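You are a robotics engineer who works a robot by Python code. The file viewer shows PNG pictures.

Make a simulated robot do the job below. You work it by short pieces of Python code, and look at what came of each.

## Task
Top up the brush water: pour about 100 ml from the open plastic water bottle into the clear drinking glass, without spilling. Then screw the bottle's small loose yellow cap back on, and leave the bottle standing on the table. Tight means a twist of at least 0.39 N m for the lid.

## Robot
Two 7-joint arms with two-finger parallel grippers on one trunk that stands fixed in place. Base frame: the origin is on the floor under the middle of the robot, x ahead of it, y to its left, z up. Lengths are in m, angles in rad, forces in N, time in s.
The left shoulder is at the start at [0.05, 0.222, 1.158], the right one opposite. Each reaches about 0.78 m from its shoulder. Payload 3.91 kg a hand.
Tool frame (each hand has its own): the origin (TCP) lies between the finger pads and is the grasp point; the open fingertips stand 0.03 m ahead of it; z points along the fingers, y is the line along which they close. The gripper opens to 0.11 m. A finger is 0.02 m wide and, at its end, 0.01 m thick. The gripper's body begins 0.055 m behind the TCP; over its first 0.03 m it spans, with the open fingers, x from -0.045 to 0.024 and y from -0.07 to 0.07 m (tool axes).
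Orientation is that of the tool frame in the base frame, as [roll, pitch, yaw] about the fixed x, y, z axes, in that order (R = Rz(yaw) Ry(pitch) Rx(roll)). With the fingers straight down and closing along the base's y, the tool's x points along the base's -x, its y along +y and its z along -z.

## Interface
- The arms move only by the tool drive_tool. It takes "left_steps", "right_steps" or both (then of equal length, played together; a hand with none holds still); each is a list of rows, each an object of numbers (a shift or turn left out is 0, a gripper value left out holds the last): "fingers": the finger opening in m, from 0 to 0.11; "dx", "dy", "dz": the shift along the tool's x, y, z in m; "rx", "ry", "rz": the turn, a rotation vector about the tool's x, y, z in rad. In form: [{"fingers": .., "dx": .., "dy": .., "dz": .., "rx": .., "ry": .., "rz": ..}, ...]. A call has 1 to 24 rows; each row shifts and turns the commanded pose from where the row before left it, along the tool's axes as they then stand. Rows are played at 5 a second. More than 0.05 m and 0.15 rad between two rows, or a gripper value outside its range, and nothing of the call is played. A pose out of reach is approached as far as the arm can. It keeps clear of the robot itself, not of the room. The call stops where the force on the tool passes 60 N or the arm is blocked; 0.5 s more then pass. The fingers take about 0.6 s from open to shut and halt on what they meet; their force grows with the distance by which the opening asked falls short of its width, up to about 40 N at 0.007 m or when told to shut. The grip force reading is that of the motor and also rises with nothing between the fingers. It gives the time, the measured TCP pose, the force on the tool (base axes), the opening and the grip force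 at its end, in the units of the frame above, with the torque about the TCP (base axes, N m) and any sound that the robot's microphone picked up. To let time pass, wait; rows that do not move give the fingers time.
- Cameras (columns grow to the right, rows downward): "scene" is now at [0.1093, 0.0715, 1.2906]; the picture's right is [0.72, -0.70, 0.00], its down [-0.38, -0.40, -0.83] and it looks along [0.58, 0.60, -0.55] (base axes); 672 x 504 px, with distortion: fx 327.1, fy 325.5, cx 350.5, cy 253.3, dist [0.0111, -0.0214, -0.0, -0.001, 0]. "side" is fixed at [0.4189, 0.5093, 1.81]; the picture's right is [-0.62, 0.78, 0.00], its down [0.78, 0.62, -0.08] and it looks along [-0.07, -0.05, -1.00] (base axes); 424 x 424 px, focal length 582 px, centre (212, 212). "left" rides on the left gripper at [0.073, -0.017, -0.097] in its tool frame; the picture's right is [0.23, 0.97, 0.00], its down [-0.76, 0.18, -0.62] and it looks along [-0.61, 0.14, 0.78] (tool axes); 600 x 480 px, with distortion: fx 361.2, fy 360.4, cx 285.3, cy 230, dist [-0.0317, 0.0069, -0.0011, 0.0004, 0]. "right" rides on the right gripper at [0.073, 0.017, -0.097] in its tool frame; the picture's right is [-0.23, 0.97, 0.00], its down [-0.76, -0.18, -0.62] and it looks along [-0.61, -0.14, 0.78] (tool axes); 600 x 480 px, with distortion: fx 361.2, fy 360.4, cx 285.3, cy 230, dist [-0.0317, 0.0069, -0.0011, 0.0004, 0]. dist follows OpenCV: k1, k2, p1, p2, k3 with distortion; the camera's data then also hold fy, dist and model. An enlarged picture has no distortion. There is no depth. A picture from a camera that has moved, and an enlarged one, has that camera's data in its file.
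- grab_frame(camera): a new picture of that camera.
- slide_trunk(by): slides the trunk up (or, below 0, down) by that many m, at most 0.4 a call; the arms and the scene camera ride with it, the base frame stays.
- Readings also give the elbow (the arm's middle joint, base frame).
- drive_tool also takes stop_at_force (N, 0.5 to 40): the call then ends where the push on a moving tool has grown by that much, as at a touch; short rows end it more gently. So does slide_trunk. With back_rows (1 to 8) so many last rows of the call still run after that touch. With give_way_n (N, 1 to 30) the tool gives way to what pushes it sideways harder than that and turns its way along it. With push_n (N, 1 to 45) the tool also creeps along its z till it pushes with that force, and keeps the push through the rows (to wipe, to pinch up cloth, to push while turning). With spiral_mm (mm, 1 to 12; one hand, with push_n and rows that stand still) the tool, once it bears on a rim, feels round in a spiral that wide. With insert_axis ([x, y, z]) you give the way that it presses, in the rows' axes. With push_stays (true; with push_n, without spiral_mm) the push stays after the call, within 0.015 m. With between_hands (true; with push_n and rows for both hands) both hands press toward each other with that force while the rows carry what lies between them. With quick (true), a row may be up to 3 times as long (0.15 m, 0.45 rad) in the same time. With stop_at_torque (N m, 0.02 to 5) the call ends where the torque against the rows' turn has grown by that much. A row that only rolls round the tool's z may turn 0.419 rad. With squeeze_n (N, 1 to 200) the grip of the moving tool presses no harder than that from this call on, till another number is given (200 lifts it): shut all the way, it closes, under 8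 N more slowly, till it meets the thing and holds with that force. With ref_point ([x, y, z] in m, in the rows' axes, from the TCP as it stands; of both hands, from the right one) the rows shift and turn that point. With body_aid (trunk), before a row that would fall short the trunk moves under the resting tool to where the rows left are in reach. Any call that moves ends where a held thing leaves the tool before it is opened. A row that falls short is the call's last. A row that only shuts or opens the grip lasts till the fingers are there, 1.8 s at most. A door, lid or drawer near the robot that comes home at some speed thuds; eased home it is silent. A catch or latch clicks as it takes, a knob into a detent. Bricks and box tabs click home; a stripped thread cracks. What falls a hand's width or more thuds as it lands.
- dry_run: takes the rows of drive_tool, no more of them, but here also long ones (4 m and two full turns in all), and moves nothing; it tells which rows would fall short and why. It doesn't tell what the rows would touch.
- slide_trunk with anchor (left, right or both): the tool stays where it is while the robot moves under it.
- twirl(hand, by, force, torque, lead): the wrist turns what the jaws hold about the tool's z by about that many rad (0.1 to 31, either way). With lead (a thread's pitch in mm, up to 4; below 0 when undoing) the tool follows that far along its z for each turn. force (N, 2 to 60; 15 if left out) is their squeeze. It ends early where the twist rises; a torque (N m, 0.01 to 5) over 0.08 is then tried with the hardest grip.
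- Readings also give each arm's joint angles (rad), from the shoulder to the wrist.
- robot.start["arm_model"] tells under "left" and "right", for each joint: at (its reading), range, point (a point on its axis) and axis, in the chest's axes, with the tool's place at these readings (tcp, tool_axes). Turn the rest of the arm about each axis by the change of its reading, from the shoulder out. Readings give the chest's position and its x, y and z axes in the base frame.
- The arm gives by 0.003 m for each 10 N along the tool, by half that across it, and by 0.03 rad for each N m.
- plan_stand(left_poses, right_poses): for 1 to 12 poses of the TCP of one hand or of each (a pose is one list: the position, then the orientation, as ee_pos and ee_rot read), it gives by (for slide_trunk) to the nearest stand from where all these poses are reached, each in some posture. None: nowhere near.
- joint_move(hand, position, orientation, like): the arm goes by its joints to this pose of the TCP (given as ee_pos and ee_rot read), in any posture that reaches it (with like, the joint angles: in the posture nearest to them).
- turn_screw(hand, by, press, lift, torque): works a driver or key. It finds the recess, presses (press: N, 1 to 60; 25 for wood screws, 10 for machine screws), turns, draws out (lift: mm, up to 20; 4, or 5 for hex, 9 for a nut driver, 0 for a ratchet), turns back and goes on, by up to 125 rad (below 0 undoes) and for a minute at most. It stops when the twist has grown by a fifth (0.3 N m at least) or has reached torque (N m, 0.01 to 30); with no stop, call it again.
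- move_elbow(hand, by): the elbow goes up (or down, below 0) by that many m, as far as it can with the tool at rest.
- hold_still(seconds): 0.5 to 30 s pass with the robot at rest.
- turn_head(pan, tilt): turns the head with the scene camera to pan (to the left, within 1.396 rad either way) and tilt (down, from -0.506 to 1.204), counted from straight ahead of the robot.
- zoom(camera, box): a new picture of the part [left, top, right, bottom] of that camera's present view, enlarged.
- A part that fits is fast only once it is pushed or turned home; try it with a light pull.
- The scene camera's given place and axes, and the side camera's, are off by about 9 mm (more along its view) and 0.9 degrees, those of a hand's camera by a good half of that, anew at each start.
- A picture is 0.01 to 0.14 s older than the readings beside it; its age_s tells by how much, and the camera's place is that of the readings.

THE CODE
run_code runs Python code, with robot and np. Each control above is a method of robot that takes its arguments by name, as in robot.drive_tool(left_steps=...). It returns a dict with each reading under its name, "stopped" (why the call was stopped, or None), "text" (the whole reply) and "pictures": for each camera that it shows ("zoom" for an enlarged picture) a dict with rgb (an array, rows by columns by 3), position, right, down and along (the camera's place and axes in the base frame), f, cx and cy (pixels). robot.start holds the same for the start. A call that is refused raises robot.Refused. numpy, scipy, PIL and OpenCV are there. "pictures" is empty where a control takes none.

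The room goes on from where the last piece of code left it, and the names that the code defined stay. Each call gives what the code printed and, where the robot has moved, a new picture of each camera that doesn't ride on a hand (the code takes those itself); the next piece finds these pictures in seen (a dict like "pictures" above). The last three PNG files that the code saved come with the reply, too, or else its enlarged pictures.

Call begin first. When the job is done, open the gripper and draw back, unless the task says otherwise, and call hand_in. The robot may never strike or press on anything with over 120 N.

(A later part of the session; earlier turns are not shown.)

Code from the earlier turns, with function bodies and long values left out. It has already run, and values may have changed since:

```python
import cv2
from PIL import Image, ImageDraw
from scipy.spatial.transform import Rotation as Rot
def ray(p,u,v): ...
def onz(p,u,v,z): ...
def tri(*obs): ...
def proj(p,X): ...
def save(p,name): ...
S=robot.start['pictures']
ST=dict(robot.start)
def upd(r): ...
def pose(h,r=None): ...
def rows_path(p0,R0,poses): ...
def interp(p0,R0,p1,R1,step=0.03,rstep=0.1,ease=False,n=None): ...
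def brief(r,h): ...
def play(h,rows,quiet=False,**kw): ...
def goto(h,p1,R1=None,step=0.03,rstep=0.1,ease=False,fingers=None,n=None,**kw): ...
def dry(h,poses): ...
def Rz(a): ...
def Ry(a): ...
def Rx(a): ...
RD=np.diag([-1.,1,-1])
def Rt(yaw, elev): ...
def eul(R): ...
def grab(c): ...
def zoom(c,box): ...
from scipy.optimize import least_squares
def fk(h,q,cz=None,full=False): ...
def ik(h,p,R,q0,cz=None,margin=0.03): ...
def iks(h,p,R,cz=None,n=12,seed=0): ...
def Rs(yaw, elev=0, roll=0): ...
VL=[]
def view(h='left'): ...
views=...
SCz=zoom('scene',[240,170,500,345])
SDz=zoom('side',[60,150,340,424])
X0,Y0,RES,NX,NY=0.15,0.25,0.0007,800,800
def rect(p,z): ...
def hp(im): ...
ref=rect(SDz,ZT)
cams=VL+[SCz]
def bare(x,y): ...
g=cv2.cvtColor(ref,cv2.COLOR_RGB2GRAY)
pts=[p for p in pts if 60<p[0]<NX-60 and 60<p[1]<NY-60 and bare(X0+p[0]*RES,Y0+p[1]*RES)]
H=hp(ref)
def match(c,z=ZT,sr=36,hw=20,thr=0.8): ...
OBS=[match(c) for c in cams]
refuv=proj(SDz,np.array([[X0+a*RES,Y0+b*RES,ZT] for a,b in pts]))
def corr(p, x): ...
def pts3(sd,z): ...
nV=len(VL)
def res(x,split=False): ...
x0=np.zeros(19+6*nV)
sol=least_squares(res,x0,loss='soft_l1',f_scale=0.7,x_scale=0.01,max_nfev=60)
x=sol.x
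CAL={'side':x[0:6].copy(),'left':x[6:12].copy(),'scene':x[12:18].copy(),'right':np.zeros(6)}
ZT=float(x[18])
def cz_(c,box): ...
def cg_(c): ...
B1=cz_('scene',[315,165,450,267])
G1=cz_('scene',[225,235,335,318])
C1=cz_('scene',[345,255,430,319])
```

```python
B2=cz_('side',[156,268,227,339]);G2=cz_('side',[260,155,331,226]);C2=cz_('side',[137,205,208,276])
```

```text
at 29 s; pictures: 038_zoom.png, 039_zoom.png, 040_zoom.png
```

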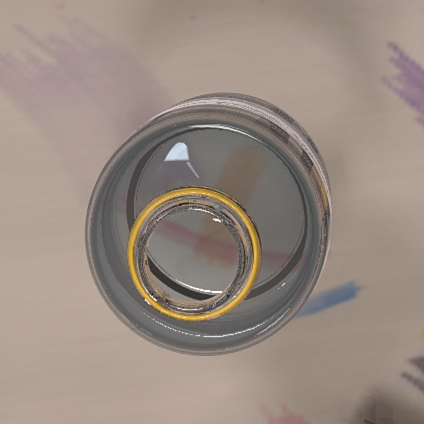

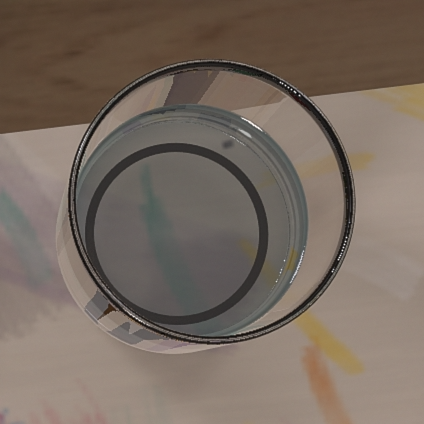

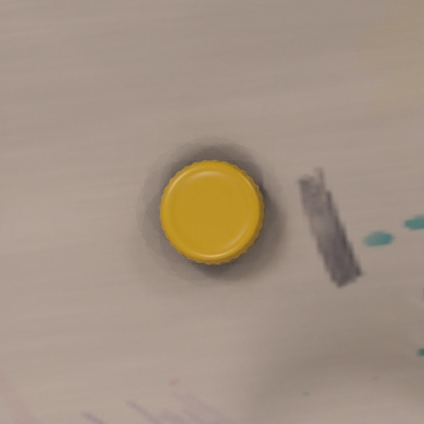

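```python
def fitcirc(obs,x0,fix={}):
    names=['x','y','z','r'];free=[i for i,n in enumerate(names) if n not in fix]
    def full(v):
        a=np.array(x0,float);a[free]=v
        for n,val in fix.items():a[names.index(n)]=val
        return a
    def f(v):
        a=full(v);return [np.linalg.norm(onz(p,u,w,a[2])[:2]-a[:2])-a[3] for p,l in obs for u,w in l]
    s=least_squares(f,np.array(x0,float)[free],x_scale=0.01);return full(s.x),round(float(np.abs(s.fun).max()),4)
rim=fitcirc([(G1,[(177,200),(431,167),(325,99),(284,269),(215,134),(397,232),(400,119),(210,252)]),(G2,[(68,200),(355,202),(212,58),(212,344)])],[.245,.54,.86,.04]);print('glass rim outer',rim)
gx,gy=rim[0][:2]
print('glass water front',fitcirc([(G1,[(226,340),(260,362),(300,368),(360,359),(405,335),(436,298)])],[gx,gy,.8,.04],dict(x=gx,y=gy)))
print('glass water back',fitcirc([(G1,[(255,245),(300,221),(345,215),(385,221)])],[gx,gy,.8,.04],dict(x=gx,y=gy)))
print('glass water all',fitcirc([(G1,[(255,245),(300,221),(345,215),(385,221),(260,362),(300,368),(360,359),(405,335)])],[gx,gy,.8,.04]))
print('glass base',fitcirc([(G1,[(262,427),(290,443),(330,448),(380,438),(420,413),(440,385)])],[gx,gy,ZT,.04],dict(x=gx,y=gy)))
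ring=fitcirc([(B1,[(315,78),(395,80),(355,98)]),(B2,[(127,254),(262,254),(194,187),(194,321)])],[.5,.52,.96,.015]);print('ring',ring)
bx,by=ring[0][:2]
print('mouth',fitcirc([(B1,[(360,29),(391,46),(358,62)])],[bx,by,.97,.013],dict(x=bx,y=by)))
print('bottle water',fitcirc([(B1,[(278,195),(300,174),(348,165),(395,180),(413,205)])],[bx,by,.9,.03],dict(x=bx,y=by)))
print('bottle base',fitcirc([(B1,[(270,455),(290,473),(328,482),(365,476),(388,458)])],[bx,by,.77,.03],dict(x=bx,y=by)))
print('label top',fitcirc([(B1,[(270,262),(290,285),(340,297),(385,291),(413,268)])],[bx,by,.85,.03],dict(x=bx,y=by)))
print('label bot',fitcirc([(B1,[(267,350),(290,375),(335,385),(375,379),(403,357)])],[bx,by,.85,.03],dict(x=bx,y=by)))
cap=fitcirc([(C1,[(281,238),(395,240),(338,200),(338,279)]),(C2,[(160,212),(264,212),(212,160),(212,264)])],[.44,.43,.775,.015]);print('cap top',cap)
print('cap bot',fitcirc([(C1,[(280,277),(305,303),(338,311),(370,304),(393,282)])],[.44,.43,ZT,.015],dict(z=ZT)))
# bottle silhouette
def sil(p,u,v,c):
    o,d=ray(p,u,v);t=((c-o[:2])@d[:2])/(d[:2]@d[:2]);X=o+t*d;return round(X[2]-ZT,4),round(np.linalg.norm(X[:2]-c),4)
for uv in [(322,97),(385,99),(305,135),(399,140),(290,165),(408,170),(273,205),(417,210),(269,262),(414,268),(266,350),(403,357),(264,430),(395,435)]:
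    print(uv,sil(B1,*uv,np.array([bx,by])))
for uv in [(226,340),(438,260),(250,410),(445,345),(190,245)]:
    print('glass',uv,sil(G1,*uv,np.array([gx,gy])))
SD0=corr(S['side'],CAL['side'])
print('edge',onz(SD0,47,203,ZT),onz(SD0,423,159,ZT),'sponge',[onz(SD0,u,v,ZT+0.03) for u,v in[(80,213),(117,223),(105,275),(67,265)]],'heat gun tip',onz(SD0,222,338,ZT+0.02),onz(SD0,203,357,ZT+0.02))
```

```text
glass rim outer (array([0.244 , 0.5387, 0.8529, 0.0399]), 0.0008)
glass water front (array([0.244 , 0.5387, 0.8068, 0.0382]), 0.0003)
glass water back (array([0.244 , 0.5387, 0.8052, 0.0342]), 0.0004)
glass water all (array([0.0941, 0.0745, 1.2782, 0.    ]), 0.0)
glass base (array([0.244 , 0.5387, 0.7636, 0.0349]), 0.0001)
ring (array([0.4999, 0.5206, 0.9591, 0.0163]), 0.0006)
mouth (array([0.4999, 0.5206, 0.9741, 0.0143]), 0.0002)
bottle water (array([0.4999, 0.5206, 0.9006, 0.0291]), 0.0006)
bottle base (array([0.4999, 0.5206, 0.7639, 0.0311]), 0.0003)
label top (array([0.4999, 0.5206, 0.8722, 0.0325]), 0.0006)
label bot (array([0.4999, 0.5206, 0.8238, 0.0326]), 0.0007)
cap top (array([0.4384, 0.4251, 0.7722, 0.0153]), 0.0007)
cap bot (array([0.4385, 0.4243, 0.7616, 0.016 ]), 0.0002)
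(322, 97) (np.float64(0.1885), np.float64(0.0125))
(385, 99) (np.float64(0.189), np.float64(0.0135))
(305, 135) (np.float64(0.1704), np.float64(0.0187))
(399, 140) (np.float64(0.1705), np.float64(0.0208))
(290, 165) (np.float64(0.1557), np.float64(0.0245))
(408, 170) (np.float64(0.1565), np.float64(0.0257))
(273, 205) (np.float64(0.1356), np.float64(0.0311))
(417, 210) (np.float64(0.1372), np.float64(0.0313))
(269, 262) (np.float64(0.1056), np.float64(0.0319))
(414, 268) (np.float64(0.1072), np.float64(0.0326))
(266, 350) (np.float64(0.056), np.float64(0.0318))
(403, 357) (np.float64(0.0572), np.float64(0.0319))
(264, 430) (np.float64(0.0069), np.float64(0.0314))
(395, 435) (np.float64(0.0096), np.float64(0.0321))
glass (226, 340) (np.float64(0.0316), np.float64(0.0355))
glass (438, 260) (np.float64(0.0468), np.float64(0.0376))
glass (250, 410) (np.float64(-0.0044), np.float64(0.0337))
glass (445, 345) (np.float64(0.0055), np.float64(0.0354))
glass (190, 245) (np.float64(0.0771), np.float64(0.0386))
edge [0.5251 0.2028 0.7616] [0.0412 0.6925 0.7616] sponge [array([0.4999, 0.2685, 0.7916]), array([0.4736, 0.3309, 0.7916]), array([0.5574, 0.3713, 0.7916]), array([0.5848, 0.3079, 0.7916])] heat gun tip [0.5183 0.5998 0.7816] [0.5644 0.5938 0.7816]
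at 29 s; pictures: none, as the robot has not moved
```

```python
BP=np.array([0.4999,0.5206]);GP=np.array([0.244,0.5387]);CP=np.array([0.4384,0.4248]);HB=0.2135;RIM=0.853
prof=np.array([[0.001,0.029],[0.006,0.0315],[0.128,0.0315],[0.139,0.0298],[0.156,0.0245],[0.170,0.0193],[0.189,0.0122],[0.195,0.011],[HB,0.011]])
hs=np.linspace(0.001,HB,850);rs=np.interp(hs,prof[:,0],prof[:,1]);dh=hs[1]-hs[0]
def vol_up(h):return (np.pi*rs**2*(hs<h)).sum()*dh*1e6
def vol_tilt(th,head=0):
    c,s=np.cos(th),np.sin(th);zl=HB*c-0.011*s+head
    a=np.clip((zl-hs*c)/s/rs,-1,1)
    return (rs**2*(np.arcsin(a)+a*np.sqrt(1-a*a)+np.pi/2)).sum()*dh*1e6
print('total',vol_up(1),'now',vol_up(0.139))
for d in range(56,90,2):print(d,round(vol_tilt(np.radians(d))),round(vol_tilt(np.radians(d),0.003)),end=' | ')
print()
HG=0.087
def pour_pose(yaw,th,lip,hg=HG):
    R=Rs(yaw,0,0)@Rz(-np.radians(th))   # tool x (bottle axis) leans to the left of the fingers
    return np.array(lip)-R@np.array([HB-hg,-0.012,0]),R
print(pour_pose(45,75,[*GP,0.88]))
for cz in (1.158,1.08):
  for yaw in (25,35,45,55):
    q=np.array([0.55,1.07,-1.17,1.49,-0.63,-1.28,-1.0])
    q,e=ik('left',np.r_[BP,ZT+HG],Rs(yaw),q,cz);print(cz,yaw,'grasp',q.round(2),round(e,3),fk('left',q,cz,True)[2][3].round(2))
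    d=np.array([-np.sin(np.radians(yaw)),np.cos(np.radians(yaw))])
    for th,z in((0,1.02),(45,0.94),(80,0.875)):
        p,R=pour_pose(yaw,th,[*(GP-d*(0.012 if th>60 else 0.06)),z])
        q,e=ik('left',p,R,q,cz);print('    ',th,q.round(2),round(e,3),fk('left',q,cz,True)[2][3].round(2))
```

```text
total 512.8511092547178 now 427.59324648572664
56 506 508 | 58 504 508 | 60 503 507 | 62 500 505 | 64 496 503 | 66 490 499 | 68 483 494 | 70 474 486 | 72 463 477 | 74 448 465 | 76 428 448 | 78 401 426 | 80 365 394 | 82 322 353 | 84 276 308 | 86 228 261 | 88 181 214 | 
(array([0.3326, 0.4501, 0.8589]), array([[-0.683 ,  0.183 ,  0.7071],
       [ 0.683 , -0.183 ,  0.7071],
       [ 0.2588,  0.9659, -0.    ]]))
1.158 25 grasp [ 0.51  1.17 -1.26  1.42 -0.95 -0.99 -0.66] 0.0 [0.12 0.49 1.04]
     0 [ 0.21  1.6  -1.59  2.13 -1.1  -1.63 -0.55] 0.0 [0.05 0.52 1.15]
     45 [ 0.23  1.32 -1.5   2.1  -1.07 -1.68 -0.04] 0.0 [0.07 0.51 1.07]
     80 [ 0.19  1.38 -1.48  2.11 -1.08 -1.66  0.62] 0.0 [0.07 0.51 1.08]
1.158 35 grasp [ 0.51  1.1  -1.22  1.44 -0.78 -1.13 -0.83] 0.0 [0.13 0.48 1.03]
     0 [ 0.22  1.54 -1.5   2.15 -0.91 -1.7  -0.66] 0.0 [0.06 0.52 1.13]
     45 [ 0.25  1.24 -1.39  2.06 -0.91 -1.73 -0.13] 0.0 [0.08 0.5  1.05]
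     80 [ 0.18  1.3  -1.34  2.09 -0.92 -1.71  0.53] 0.0 [0.07 0.5  1.06]
1.158 45 grasp [ 0.54  1.02 -1.18  1.41 -0.66 -1.27 -0.96] 0.0 [0.14 0.47 1.01]
     0 [ 0.24  1.47 -1.41  2.14 -0.74 -1.79 -0.75] 0.0 [0.06 0.52 1.11]
     45 [ 0.28  1.16 -1.28  1.99 -0.77 -1.78 -0.2 ] 0.0 [0.09 0.49 1.03]
     80 [ 0.18  1.22 -1.21  2.03 -0.79 -1.77  0.44] 0.0 [0.08 0.5  1.04]
1.158 55 grasp [ 0.57  0.93 -1.15  1.35 -0.58 -1.41 -1.04] 0.0 [0.16 0.45 1.  ]
     0 [ 0.27  1.4  -1.32  2.11 -0.59 -1.88 -0.82] 0.0 [0.07 0.51 1.09]
     45 [ 0.31  1.09 -1.19  1.89 -0.66 -1.83 -0.25] 0.0 [0.1  0.48 1.01]
     80 [ 0.2   1.14 -1.09  1.94 -0.68 -1.82  0.36] 0.0 [0.09 0.48 1.02]
1.08 25 grasp [ 0.55  1.35 -1.18  1.67 -0.78 -0.96 -0.83] 0.0 [0.1  0.51 1.01]
     0 [ 0.34  1.87 -1.62  2.37 -1.07 -1.54 -0.57] 0.0 [0.03 0.51 1.15]
     45 [ 0.38  1.53 -1.57  2.38 -1.01 -1.67 -0.12] 0.0 [0.06 0.52 1.05]
     80 [ 0.37  1.6  -1.59  2.38 -1.02 -1.64  0.56] 0.0 [0.05 0.52 1.07]
1.08 35 grasp [ 0.57  1.27 -1.16  1.69 -0.63 -1.13 -1.  ] 0.0 [0.11 0.5  1.  ]
     0 [ 0.36  1.79 -1.53  2.39 -0.85 -1.64 -0.7 ] 0.0 [0.03 0.52 1.12]
     45 [ 0.4   1.43 -1.43  2.33 -0.82 -1.75 -0.22] 0.0 [0.08 0.51 1.02]
     80 [ 0.37  1.51 -1.43  2.35 -0.82 -1.73  0.45] 0.0 [0.07 0.52 1.04]
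1.08 45 grasp [ 0.59  1.18 -1.13  1.66 -0.53 -1.3  -1.12] 0.0 [0.13 0.49 0.98]
     0 [ 0.39  1.7  -1.43  2.39 -0.65 -1.75 -0.81] 0.0 [0.05 0.52 1.1 ]
     45 [ 0.42  1.34 -1.31  2.25 -0.66 -1.83 -0.3 ] 0.0 [0.09 0.51 1.  ]
     80 [ 0.36  1.41 -1.28  2.29 -0.66 -1.82  0.36] 0.0 [0.08 0.51 1.02]
1.08 55 grasp [ 0.63  1.08 -1.1   1.6  -0.47 -1.47 -1.2 ] 0.0 [0.15 0.48 0.96]
     0 [ 0.42  1.61 -1.34  2.34 -0.49 -1.87 -0.9 ] 0.0 [0.06 0.52 1.07]
     45 [ 0.45  1.25 -1.21  2.14 -0.54 -1.9  -0.36] 0.0 [0.1  0.5  0.98]
     80 [ 0.36  1.32 -1.14  2.19 -0.55 -1.89  0.28] 0.0 [0.09 0.51 1.  ]
at 29 s; pictures: none, as the robot has not moved
```

```python
YAW=35
goto('right',[0.38,-0.15,1.18],RD,ease=True)
A=np.array([np.cos(np.radians(YAW)),np.sin(np.radians(YAW)),0]);D=np.array([-A[1],A[0],0])
pre=np.r_[BP,ZT+HG]-0.13*A
ph=np.array([pre[0],pre[1],1.10])
qg,e=ik('left',ph,Rs(YAW),np.array([0.4,1.6,-1.5,1.9,-0.85,-1.4,-0.7]));print(qg,e,ph)
q0=np.array(ST['left_joint angles'])
for s in np.linspace(0,1,9):
    P,T,pts_=fk('left',q0+(qg-q0)*s,full=True);print(P.round(3),T[:,2].round(2),pts_[3].round(2),pts_[5].round(2))
```

```text
right t 31.9 pos [0.3798, -0.1505, 1.1776] rot [3.139, 0.001, 3.141] F [-0.4, 0.2, -0.5] T [0.01, 0.02, -0.02] w 0.1099 gf 0.2 q [2.119, 0.696, -1.545, 1.789, -1.065, 1.834, -1.974] elbow [0.256, -0.401, 1.2838] chest z 1.1571 stopped None
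[ 0.7159  1.7572 -1.0569  2.483  -0.2311 -1.4129 -1.2531] 0.00012350049377516411 [0.3934 0.446  1.1   ]
[0.3   0.402 1.099] [ 0.01  0.   -1.  ] [0.03 0.49 1.28] [0.3  0.4  1.29]
[0.339 0.351 1.082] [ 0.23 -0.27 -0.94] [0.02 0.5  1.27] [0.3  0.4  1.26]
[0.375 0.308 1.087] [ 0.44 -0.48 -0.76] [0.02 0.5  1.26] [0.29 0.4  1.23]
[0.407 0.285 1.107] [ 0.64 -0.57 -0.51] [0.02 0.51 1.25] [0.29 0.39 1.2 ]
[0.433 0.287 1.13 ] [ 0.81 -0.52 -0.26] [0.02 0.51 1.23] [0.28 0.39 1.18]
[0.449 0.313 1.144] [ 0.94 -0.33 -0.06] [0.02 0.51 1.22] [0.27 0.38 1.16]
[0.45  0.355 1.144] [ 1.   -0.05  0.05] [0.03 0.51 1.21] [0.26 0.36 1.13]
[0.432 0.403 1.127] [0.96 0.27 0.06] [0.03 0.52 1.2 ] [0.25 0.35 1.12]
[0.393 0.446 1.1  ] [0.82 0.57 0.  ] [0.03 0.52 1.19] [0.24 0.34 1.1 ]
at 32 s; pictures: scene, side
```

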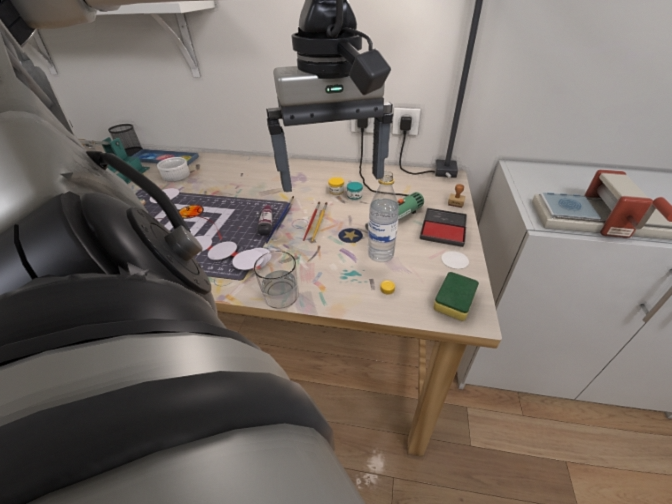

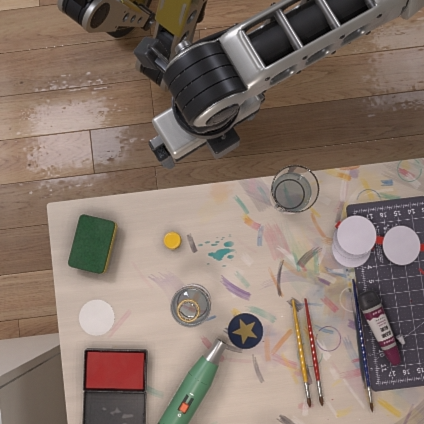

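```python
ph=np.array([pre[0],pre[1],1.02])
qg,e=ik('left',ph,Rs(YAW),np.array([0.4,1.5,-1.4,1.9,-0.85,-1.4,-0.7]));print(qg,e,ph)
for s in np.linspace(0,1,7):
    P,T,pts_=fk('left',q0+(qg-q0)*s,full=True);print(P.round(3),T[:,2].round(2))
r=upd(robot.joint_move(hand='left',position=[float(v) for v in ph],orientation=eul(Rs(YAW)@Ry(-0.0005)),like=[float(v) for v in qg]));brief(r,'left')
print(pose('left'))
save(grab('left'),'a.png')
```

```text
[ 0.576   1.6088 -1.2128  2.3634 -0.5018 -1.4903 -1.1137] 7.074597467410198e-05 [0.3934 0.446  1.02  ]
[0.3   0.402 1.099] [ 0.01  0.   -1.  ]
[0.357 0.345 1.066] [ 0.29 -0.34 -0.89]
[0.407 0.307 1.065] [ 0.57 -0.53 -0.63]
[0.445 0.306 1.075] [ 0.82 -0.48 -0.31]
[0.461 0.341 1.075] [ 0.97 -0.22 -0.08]
[0.446 0.395 1.054] [0.98 0.18 0.01]
[0.393 0.446 1.02 ] [0.82 0.57 0.  ]
left t 36.4 pos [0.3936, 0.4457, 1.0193] rot [0.838, -1.568, 2.911] F [0.3, 0.3, 0.2] T [0.02, 0.03, 0.0] w 0.11 gf 0.0 q [0.421, 1.606, -1.073, 2.356, -0.517, -1.494, -1.098] elbow [0.0639, 0.5226, 1.1554] chest z 1.1611 stopped None
(array([0.3936, 0.4457, 1.0193]), array([[-0.0027,  0.5707,  0.8211],
       [ 0.0006, -0.8211,  0.5707],
       [ 1.    ,  0.0021,  0.0019]]))
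at 36 s; pictures: scene, side, a.png
```

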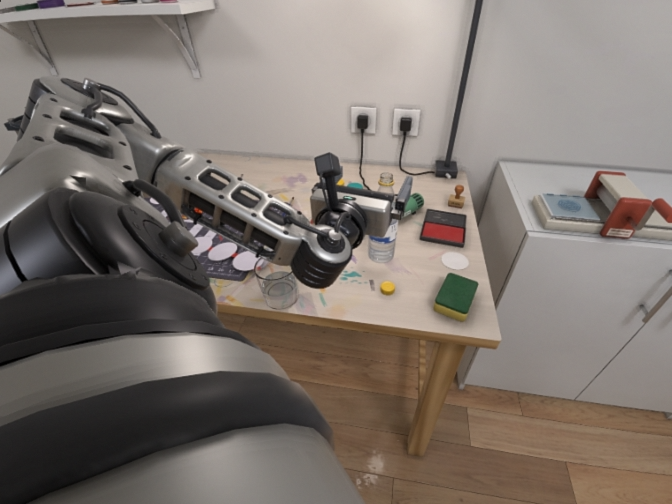

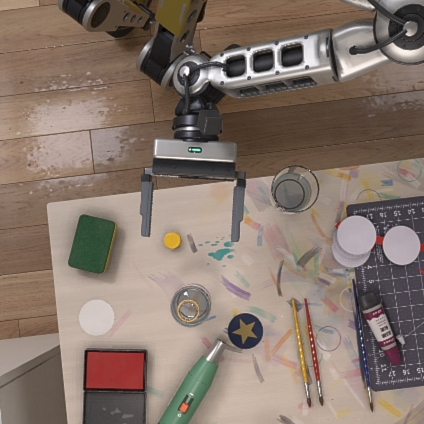

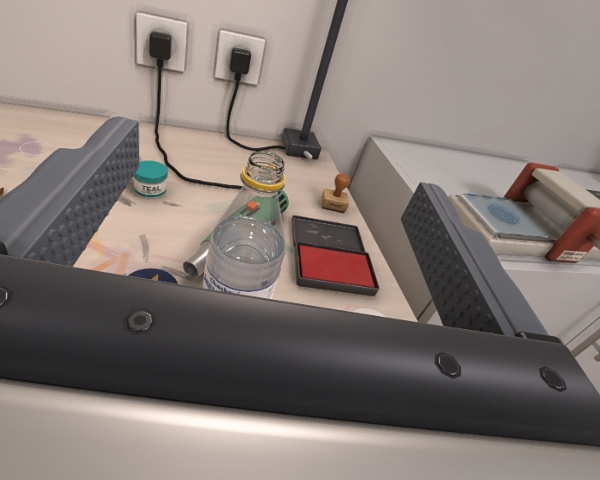

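```python
N1=cz_('left',[200,135,330,310])
def circ(c,r,n=48,axis=None):
    a=np.linspace(0,2*np.pi,n);P=np.stack([r*np.cos(a),r*np.sin(a),0*a],1)
    if axis is not None:
        ax=np.array(axis)/np.linalg.norm(axis);Q=Rot.align_vectors([ax],[[0,0,1]])[0].as_matrix();P=P@Q.T
    return P+np.array(c)
def overlay(p,curves,name=None,dots=True):
    im=Image.fromarray(p['rgb']).copy();d=ImageDraw.Draw(im);cols=['red','lime','cyan','magenta','blue','white']
    for i,c in enumerate(curves):
        uv=proj(p,c)
        for u,v in uv:d.ellipse([u-.8,v-.8,u+.8,v+.8],fill=cols[i%6])
    if name: im.save(name)
    return np.array(im)
overlay(N1,[circ([*BP,0.9591],0.0163),circ([*BP,0.975],0.0125),circ([*BP,0.9006],0.0291)],'a.png')
p2=np.r_[BP,ZT+HG]-0.10*A
dry('left',[(p2,Rs(YAW)),(np.r_[BP,ZT+HG],Rs(YAW))])
goto('left',p2,Rs(YAW),ease=True,step=0.02)
save(grab('left'),'b.png')
```

```text
every row is in reach
left t 39.4 pos [0.4178, 0.4634, 0.8478] rot [-2.733, -1.569, 0.203] F [0.5, 0.2, -0.2] T [0.0, -0.01, 0.02] w 0.11 gf 0.1 q [0.29, 1.187, -1.185, 1.778, -0.827, -1.408, -0.883] elbow [0.0939, 0.4909, 1.0411] chest z 1.1611 stopped None
at 39 s; pictures: scene, side, a.png, b.png
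```

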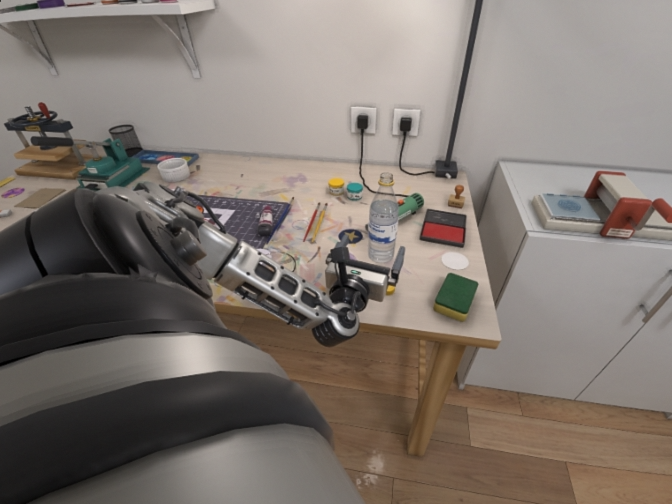

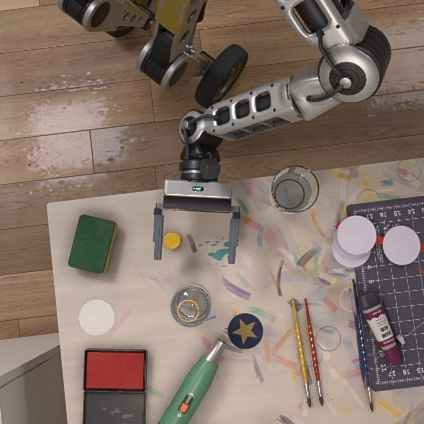

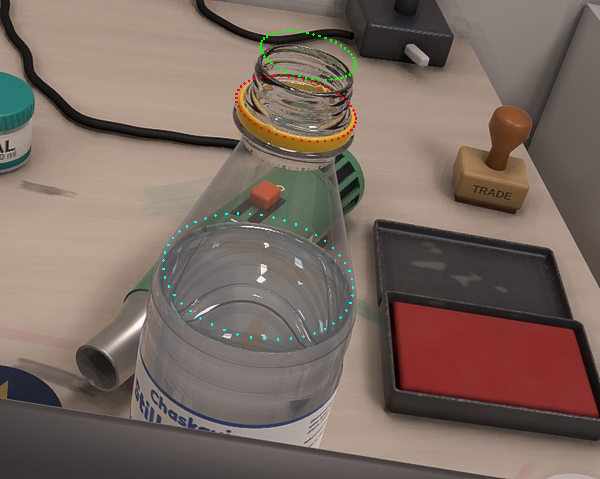

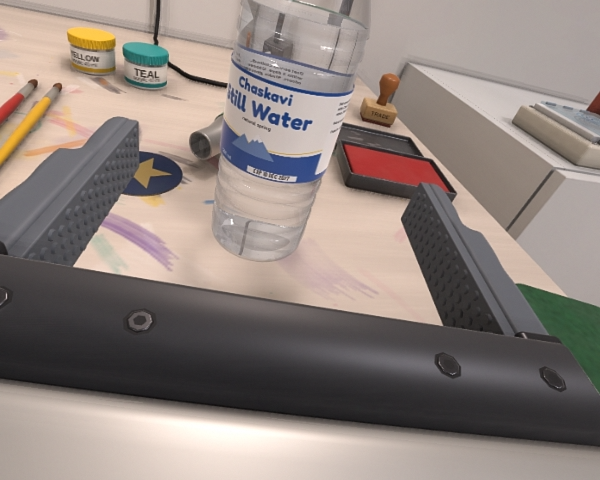

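```python
P3=pts3(corr(SDz,CAL['side']),ZT)
Vn=view();Vn_c=corr(Vn,CAL['left'])
o=match(Vn_c,z=ZT,thr=0.7);print(len(o))
if len(o):
    e=proj(Vn_c,P3[o[:,0].astype(int)])-o[:,1:];print('median resid',np.median(e,0))
print('ring',fitcirc([(B1,[(315,78),(395,80),(355,98)]),(B2,[(127,254),(262,254),(194,187),(194,321)]),(N1,[(236,104),(355,120),(293,147)])],[.5,.52,.96,.015]))
print('mouth N1',fitcirc([(N1,[(258,62),(305,44),(351,76),(303,92)])],[*BP,.97,.0125],dict(x=BP[0],y=BP[1])))
print('water N1',fitcirc([(N1,[(161,283),(200,237),(255,224),(320,245),(353,298),(300,349),(250,351),(190,328)])],[*BP,.9,.03],dict(x=BP[0],y=BP[1])))
B3=cz_('scene',[345,165,430,229])
overlay(B3,[circ([*BP,0.9575],0.0163),circ([*BP,0.972],0.0125),circ([*BP,0.899],0.0295)],'a.png')
L2=cz_('left',[130,0,450,280])
overlay(L2,[circ([*BP,0.8722],0.0325),circ([*BP,0.8238],0.0325),circ([*BP,ZT+0.004],0.031)],'b.png')
```

```text
29
median resid [ 0.5102 -4.6857]
ring (array([0.4998, 0.5206, 0.9582, 0.0164]), 0.0021)
mouth N1 (array([0.4999, 0.5206, 0.9713, 0.0128]), 0.0007)
water N1 (array([0.4999, 0.5206, 0.8959, 0.0296]), 0.003)
at 39 s; pictures: a.png, b.png
```

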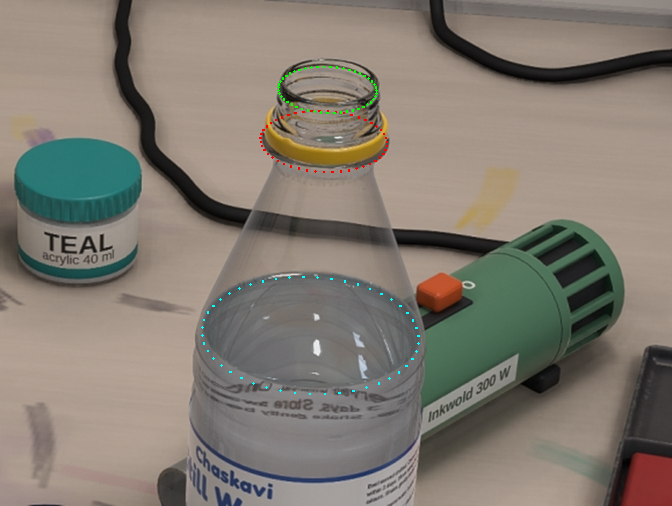

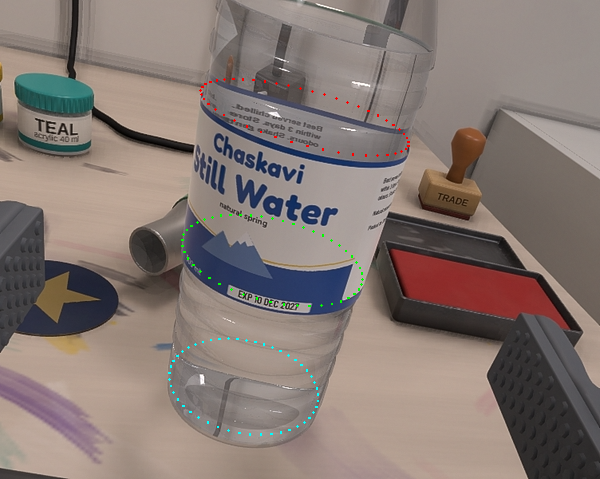

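```python
VL.append(Vn)
goto('left',p2+[0,0,0.07],Rs(YAW+10,15),ease=True,step=0.02);VL.append(view())
goto('left',p2+[0,0,0.03],Rs(YAW,0),ease=True,step=0.02);VL.append(view())
def recal():
    global cams,OBS,nV,x,ZT,P3
    cams=VL+[SCz];nV=len(VL)
    OBS=[]
    for i,c in enumerate(cams):
        cc=corr(c,CAL['left'] if i<nV else CAL['scene'])
        OBS.append(match(cc,z=ZT,thr=0.75))
    print([len(o) for o in OBS])
    x0=np.zeros(19+6*nV);x0[:6]=CAL['side'];x0[6:12]=CAL['left'];x0[12:18]=CAL['scene'];x0[18]=ZT
    sol=least_squares(res,x0,loss='soft_l1',f_scale=0.7,x_scale=0.01,max_nfev=60)
    x=sol.x;print('side',x[:6],'\nleft',x[6:12],'\nscene',x[12:18],'\nz',x[18]);print(x[19:].reshape(-1,6))
    print([round(float(np.median(np.abs(o))),2) for o in res(x,True)])
recal()
```

```text
left t 41.0 pos [0.4162, 0.4631, 0.9198] rot [-3.129, -1.305, 0.775] F [-0.1, -0.9, 0.1] T [0.02, 0.01, 0.0] w 0.11 gf 0.0 q [0.405, 1.344, -1.03, 2.103, -0.278, -1.485, -1.192] elbow [0.0922, 0.5058, 1.087] chest z 1.161 stopped None
left t 42.2 pos [0.4199, 0.4645, 0.8776] rot [0.926, -1.569, 2.824] F [0.3, -0.6, -0.8] T [-0.01, -0.02, -0.01] w 0.11 gf 0.1 q [0.288, 1.255, -1.147, 1.878, -0.789, -1.407, -0.927] elbow [0.086, 0.4973, 1.0563] chest z 1.1611 stopped None
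[128, 181, 172, 150, 171, 53, 134, 109, 172, 29, 52, 27, 161]
side [-0.0014 -0.0101 -0.001  -0.0093 -0.0049  0.0117] 
left [ 0.0034  0.002   0.0004  0.0005 -0.0074 -0.0023] 
scene [ 0.0018  0.004  -0.0007 -0.009  -0.0059  0.0045] 
z 0.7589114996431223
[[-0.0003 -0.0004  0.      0.0031 -0.0008 -0.0015]
 [-0.0001  0.0001 -0.0003  0.      0.0004  0.0004]
 [ 0.0004 -0.      0.0005  0.0004  0.0006  0.0008]
 [ 0.      0.0004  0.     -0.0005  0.0004 -0.0009]
 [ 0.0002  0.0002  0.0003 -0.0007  0.001  -0.0002]
 [ 0.0002 -0.0004  0.0002  0.0006  0.0005  0.0014]
 [-0.0003 -0.0004  0.0001  0.001  -0.0009 -0.0008]
 [ 0.0009  0.0003 -0.0003 -0.0004 -0.0006  0.0033]
 [-0.0008  0.0003 -0.0003 -0.0001 -0.0004 -0.0012]
 [-0.0003 -0.0003 -0.0003 -0.0012  0.0007 -0.0002]
 [-0.0001 -0.     -0.0003 -0.     -0.0019  0.0016]
 [ 0.0003  0.0002  0.0008 -0.0007  0.0002 -0.0007]]
[0.12, 0.1, 0.1, 0.09, 0.1, 0.13, 0.1, 0.14, 0.1, 0.42, 0.38, 0.52, 0.2]
at 42 s; pictures: scene, side
```

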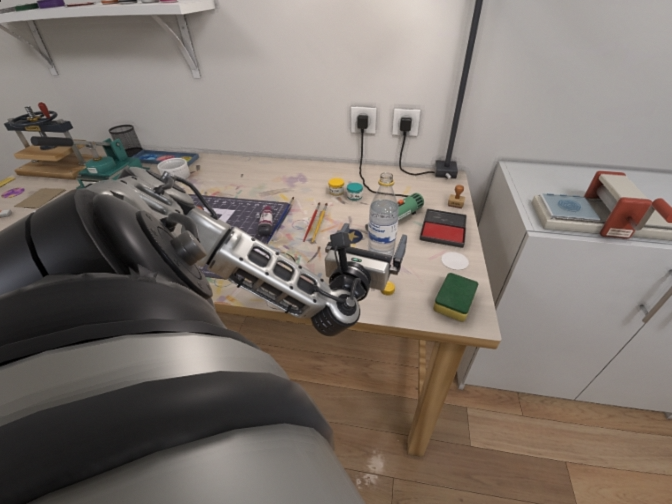

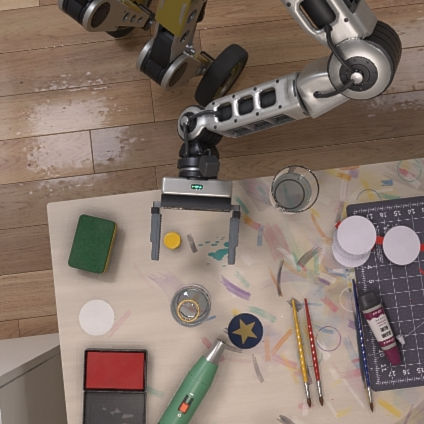

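```python
def uncorr(p,x):
    C2=np.stack([p['right'],p['down'],p['along']],1);C=C2@Rot.from_rotvec(x[3:6]).as_matrix().T
    q=dict(p);q['position']=p['position']-C@x[:3];q['right'],q['down'],q['along']=C.T;return q
OLD=CAL;CAL={'side':x[0:6].copy(),'left':x[6:12].copy(),'scene':x[12:18].copy(),'right':np.zeros(6)};ZT=float(x[18])
rc=lambda p,c:corr(uncorr(p,OLD[c]),CAL[c])
B1,G1,C1,B3=[rc(p,'scene') for p in(B1,G1,C1,B3)];B2,G2,C2=[rc(p,'side') for p in(B2,G2,C2)];N1,L2=[rc(p,'left') for p in(N1,L2)]
P3=pts3(corr(SDz,CAL['side']),ZT)
rim=fitcirc([(G1,[(177,200),(431,167),(325,99),(284,269),(215,134),(397,232),(400,119),(210,252)]),(G2,[(68,200),(355,202),(212,58),(212,344)])],[.245,.54,.86,.04]);print('glass rim outer',rim)
GP=rim[0][:2];RIM=rim[0][2]
print('glass water front',fitcirc([(G1,[(226,340),(260,362),(300,368),(360,359),(405,335),(436,298)])],[*GP,.8,.04],dict(x=GP[0],y=GP[1])))
print('glass water back',fitcirc([(G1,[(255,245),(300,221),(345,215),(385,221)])],[*GP,.8,.04],dict(x=GP[0],y=GP[1])))
m=fitcirc([(B3,[(278,80),(330,59),(381,85),(328,106)]),(N1,[(258,62),(305,44),(351,76),(303,92)]),(B2,[(137,258),(245,258),(191,204),(191,312)])],[.5,.52,.97,.013]);print('mouth',m)
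BP=m[0][:2];HB=m[0][2]-ZT
print('bottle water',fitcirc([(B3,[(197,325),(230,290),(310,274),(385,293),(423,340)]),(N1,[(161,283),(200,237),(255,224),(320,245),(353,298)])],[*BP,.9,.03],dict(x=BP[0],y=BP[1])))
cap=fitcirc([(C1,[(281,238),(395,240),(338,200),(338,279)]),(C2,[(160,212),(264,212),(212,160),(212,264)])],[.44,.43,.775,.015]);print('cap top',cap);CP=cap[0][:2]
print(HB)
r=upd(robot.hold_still(seconds=10));brief(r,'left');F0=np.array(r['left_wrist_force']);print(r['text'])
overlay(L2,[circ([*BP,ZT+0.1106],0.0325),circ([*BP,ZT+0.0622],0.0325),circ([*BP,ZT+0.003],0.031)],'b.png')
```

```text
glass rim outer (array([0.244 , 0.5383, 0.8506, 0.0399]), 0.0009)
glass water front (array([0.244 , 0.5383, 0.8045, 0.0383]), 0.0003)
glass water back (array([0.244 , 0.5383, 0.8029, 0.0343]), 0.0004)
mouth (array([0.4993, 0.52  , 0.9727, 0.0128]), 0.0013)
bottle water (array([0.4993, 0.52  , 0.898 , 0.0299]), 0.0027)
cap top (array([0.4389, 0.425 , 0.7695, 0.0154]), 0.0008)
0.2138105316810054
left t 52.2 pos [0.4199, 0.4648, 0.878] rot [1.871, -1.571, 1.88] F [0.3, 0.2, 0.1] T [0.04, 0.01, 0.02] w 0.11 gf 0.0 q [0.288, 1.257, -1.145, 1.88, -0.785, -1.408, -0.929] elbow [0.086, 0.4973, 1.0563] chest z 1.1611 stopped None
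t: 52.2
left_ee_pos: [0.4199, 0.4648, 0.878]
left_ee_rot: [1.871, -1.571, 1.88]
left_wrist_force: [0.3, 0.2, 0.1]
left_mean force: [0.06, 0.0, 0.03]
left_wrist_torque: [0.04, 0.01, 0.02]
left_grip_width: 0.11
left_grip_force: 0.0
left_joint angles: [0.288, 1.257, -1.145, 1.88, -0.785, -1.408, -0.929]
left_elbow: [0.086, 0.4973, 1.0563]
right_ee_pos: [0.3798, -0.1507, 1.1774]
right_ee_rot: [3.141, 0.001, 3.141]
right_wrist_force: [0.0, 0.6, -0.4]
right_mean force: [-0.02, -0.06, 0.04]
right_wrist_torque: [0.0, 0.0, 0.01]
right_grip_width: 0.1099
right_grip_force: 0.0
right_joint angles: [2.114, 0.7, -1.548, 1.798, -1.07, 1.827, -1.972]
right_elbow: [0.2551, -0.3987, 1.2847]
trunk travel left (down, up): [-0.403, 0.08]
chest position: [-0.0011, 0.0004, 1.1611]
chest axes: [[1.0, 0.0, 0.0], [0.0, 1.0, 0.0], [0.0, 0.0, 1.0]]
head pan, tilt: [0.948, 0.7]
at 52 s; pictures: scene, side, b.png
```

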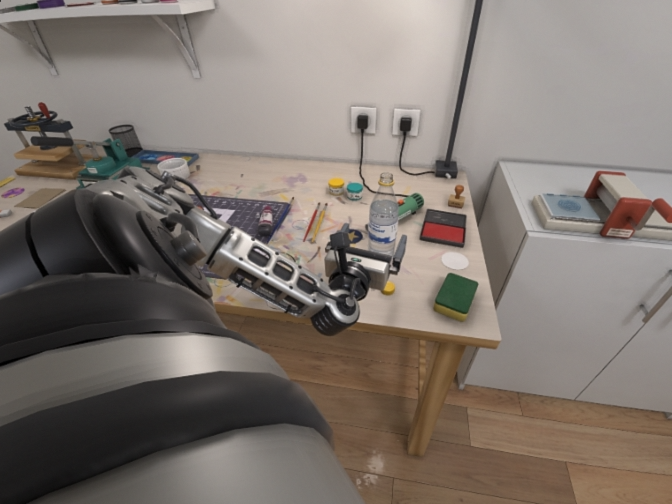

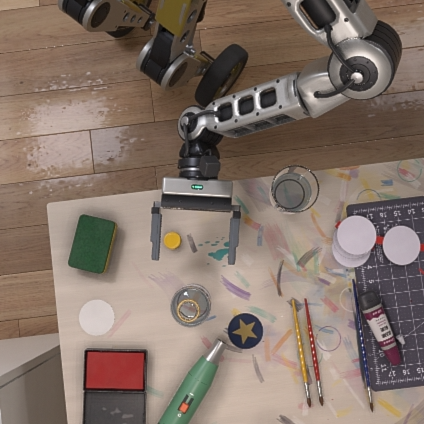

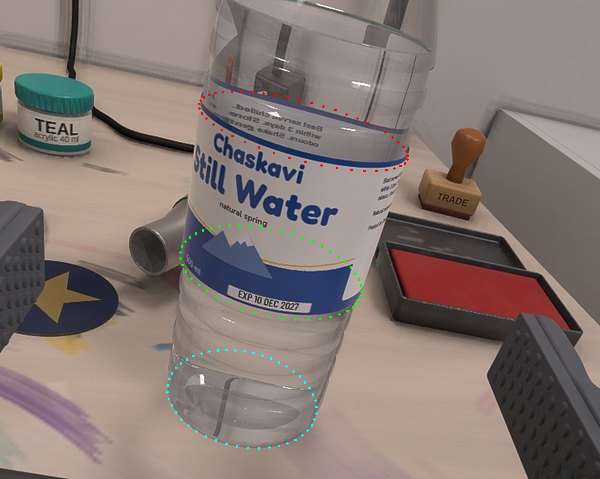

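```python
def settle(h,p,R,tol=0.0006,n=3):
    for i in range(n):
        P,T=pose(h);e=np.linalg.norm(P-p);a=np.linalg.norm(Rot.from_matrix(T.T@R).as_rotvec())
        if e<tol and a<0.004:break
        p0,R0=pose(h);play(h,rows_path(p0,R0,[(np.array(p),R)])+[{}],quiet=True)
    P,T=pose(h);print('err',(P-p).round(4),Rot.from_matrix(T@R.T).as_rotvec().round(4))
GRASP=np.r_[BP,ZT+HG]
goto('left',GRASP-0.07*A,Rs(YAW),ease=True,step=0.02)
goto('left',GRASP,Rs(YAW),ease=True,step=0.012)
settle('left',GRASP,Rs(YAW))
Lg=cg_('left');overlay(Lg,[circ([*BP,ZT+0.1106],0.0325),circ([*BP,ZT+0.0622],0.0325)],'a.png')
save(cz_('side',[140,235,240,335]),'b.png')
```

```text
left t 53.5 pos [0.4406, 0.479, 0.8462] rot [1.102, -1.568, 2.648] F [0.2, 0.1, 1.0] T [0.02, -0.01, 0.0] w 0.11 gf 0.0 q [0.339, 1.164, -1.178, 1.681, -0.817, -1.323, -0.864] elbow [0.0997, 0.4859, 1.0359] chest z 1.1605 stopped None
left t 55.7 pos [0.4997, 0.5194, 0.8468] rot [1.026, -1.57, 2.735] F [-0.2, 0.8, -0.7] T [-0.01, -0.04, -0.01] w 0.11 gf 0.1 q [0.454, 1.075, -1.134, 1.417, -0.81, -1.11, -0.848] elbow [0.128, 0.4769, 1.0241] chest z 1.1605 stopped None
err [-0.0006 -0.0006  0.0003] [0.0043 0.0065 0.0037]
at 57 s; pictures: scene, side, a.png, b.png
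```

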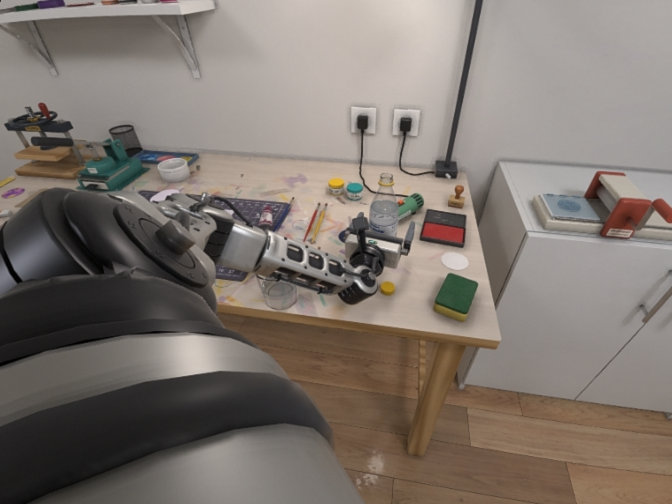

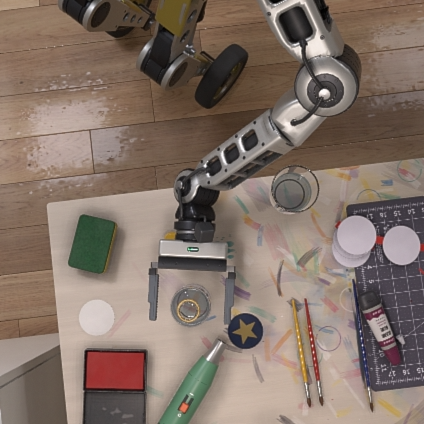

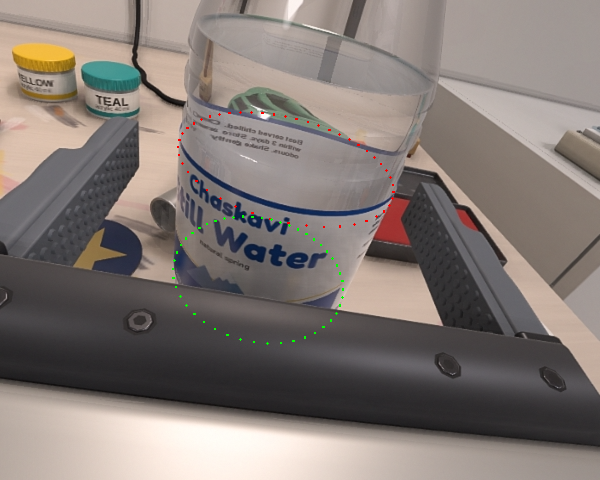

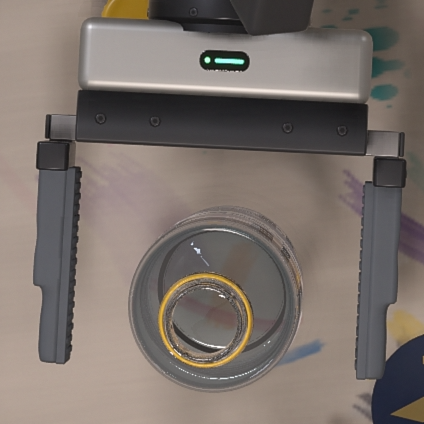

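```python
play('left',[{'fingers':0.09},{'fingers':0.075},{}])
play('left',[{'fingers':0.0},{},{},{},{}],squeeze_n=16)
PG,RG=pose('left');print(PG,RG)
save(cg_('left'),'a.png')
goto('left',PG+[0,0,0.02],RG,n=6,ease=True)
save(cg_('left'),'b.png')
```

```text
left t 58.4 pos [0.4987, 0.5194, 0.8464] rot [-1.927, -1.564, -0.598] F [0.2, 0.6, -0.4] T [0.03, 0.01, -0.01] w 0.0749 gf 0.0 q [0.452, 1.077, -1.134, 1.424, -0.805, -1.112, -0.86] elbow [0.1282, 0.4765, 1.026] chest z 1.1605 stopped None
left t 60.2 pos [0.4998, 0.5199, 0.8466] rot [-1.7, -1.565, -0.822] F [-1.2, 1.3, 2.0] T [-0.01, 0.02, 0.02] w 0.062 gf 14.6 q [0.452, 1.077, -1.134, 1.422, -0.806, -1.114, -0.859] elbow [0.1282, 0.4765, 1.026] chest z 1.1605 stopped None
[0.4998 0.5199 0.8466] [[ 0.0039  0.5807  0.8141]
 [-0.0042 -0.8141  0.5807]
 [ 1.     -0.0057 -0.0007]]
left t 61.7 pos [0.4997, 0.5184, 0.8666] rot [-1.706, -1.565, -0.816] F [0.2, 0.5, 0.0] T [-0.01, -0.02, 0.0] w 0.0636 gf 0.2 q [0.459, 1.122, -1.117, 1.496, -0.766, -1.119, -0.904] elbow [0.1263, 0.4837, 1.0359] chest z 1.1605 stopped None
at 62 s; pictures: scene, side, a.png, b.png
```

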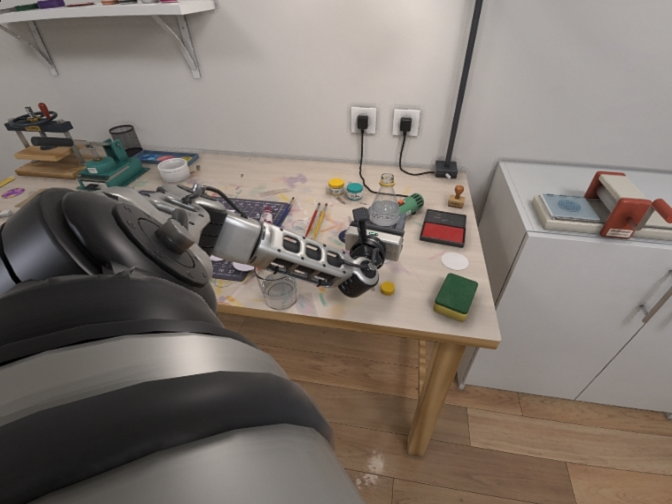

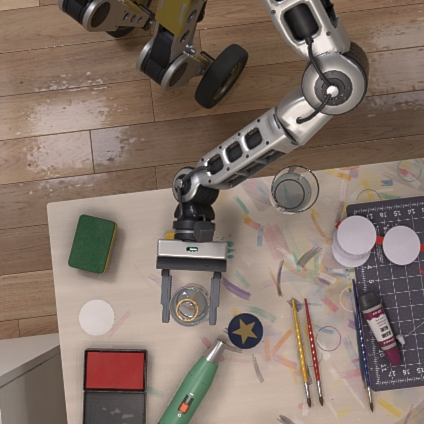

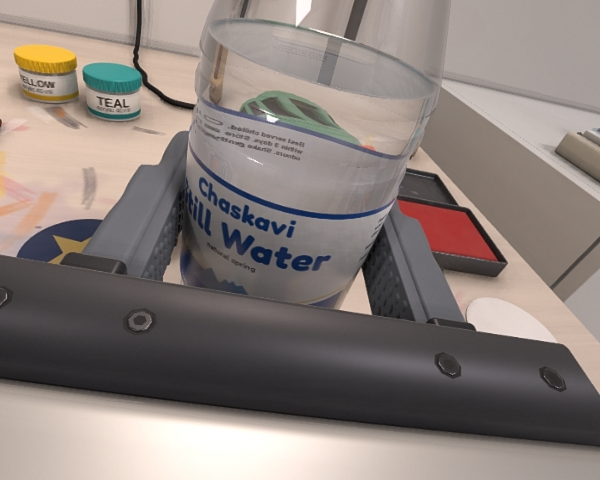

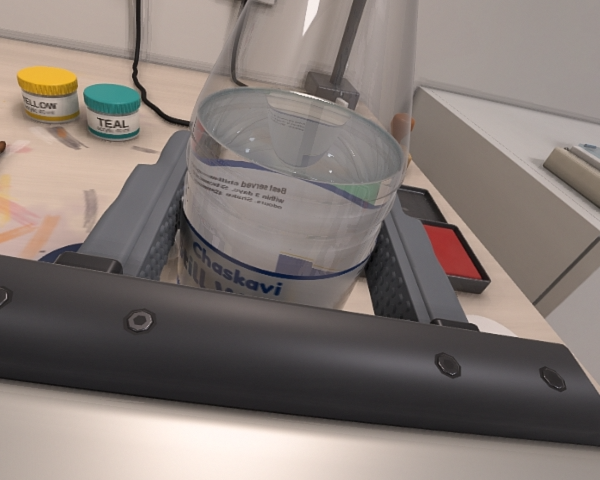

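```python
print(ST['text'])
r=upd(robot.hold_still(seconds=1));print(r['text'])
save(cz_('scene',[325,165,445,265]),'a.png');save(cz_('side',[140,235,240,335]),'b.png')
```

```text
t: 61.7
left_ee_pos: [0.4997, 0.5184, 0.8666]
left_ee_rot: [-1.706, -1.565, -0.816]
left_wrist_force: [0.2, 0.5, 0.0]
left_wrist_torque: [-0.01, -0.02, 0.0]
left_grip_width: 0.0636
left_grip_force: 0.2
left_joint angles: [0.459, 1.122, -1.117, 1.496, -0.766, -1.119, -0.904]
left_elbow: [0.1263, 0.4837, 1.0359]
right_ee_pos: [0.3798, -0.1507, 1.1774]
right_ee_rot: [3.141, 0.001, 3.141]
right_wrist_force: [0.1, 0.7, -0.3]
right_wrist_torque: [0.01, 0.02, -0.01]
right_grip_width: 0.1099
right_grip_force: 0.1
right_joint angles: [2.114, 0.7, -1.548, 1.799, -1.07, 1.827, -1.972]
right_elbow: [0.2568, -0.3985, 1.2881]
left joints allow a turn about the tool's z of: [2.269, -6.283]
trunk travel left (down, up): [-0.403, 0.08]
chest position: [0.0002, 0.0002, 1.1605]
chest axes: [[1.0, 0.0, 0.0], [0.0, 1.0, 0.0], [0.0, 0.0, 1.0]]
head pan, tilt: [0.948, 0.7]
t: 62.8
left_ee_pos: [0.4997, 0.5184, 0.8667]
left_ee_rot: [-1.666, -1.565, -0.855]
left_wrist_force: [-0.4, 1.4, 0.2]
left_mean force: [-0.01, -0.35, 0.03]
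left_wrist_torque: [0.03, 0.0, -0.02]
left_grip_width: 0.0618
left_grip_force: 14.0
left_joint angles: [0.459, 1.122, -1.117, 1.496, -0.766, -1.119, -0.904]
left_elbow: [0.1263, 0.4837, 1.0359]
right_ee_pos: [0.3798, -0.1507, 1.1774]
right_ee_rot: [3.141, 0.001, 3.141]
right_wrist_force: [0.3, 0.0, -0.5]
right_mean force: [0.18, -0.1, -0.08]
right_wrist_torque: [-0.01, 0.0, 0.02]
right_grip_width: 0.1099
right_grip_force: 0.1
right_joint angles: [2.114, 0.7, -1.548, 1.799, -1.07, 1.827, -1.972]
right_elbow: [0.2568, -0.3985, 1.2881]
trunk travel left (down, up): [-0.403, 0.08]
chest position: [0.0002, 0.0002, 1.1605]
chest axes: [[1.0, 0.0, 0.0], [0.0, 1.0, 0.0], [0.0, 0.0, 1.0]]
head pan, tilt: [0.948, 0.7]
at 63 s; pictures: scene, side, a.png, b.png
```

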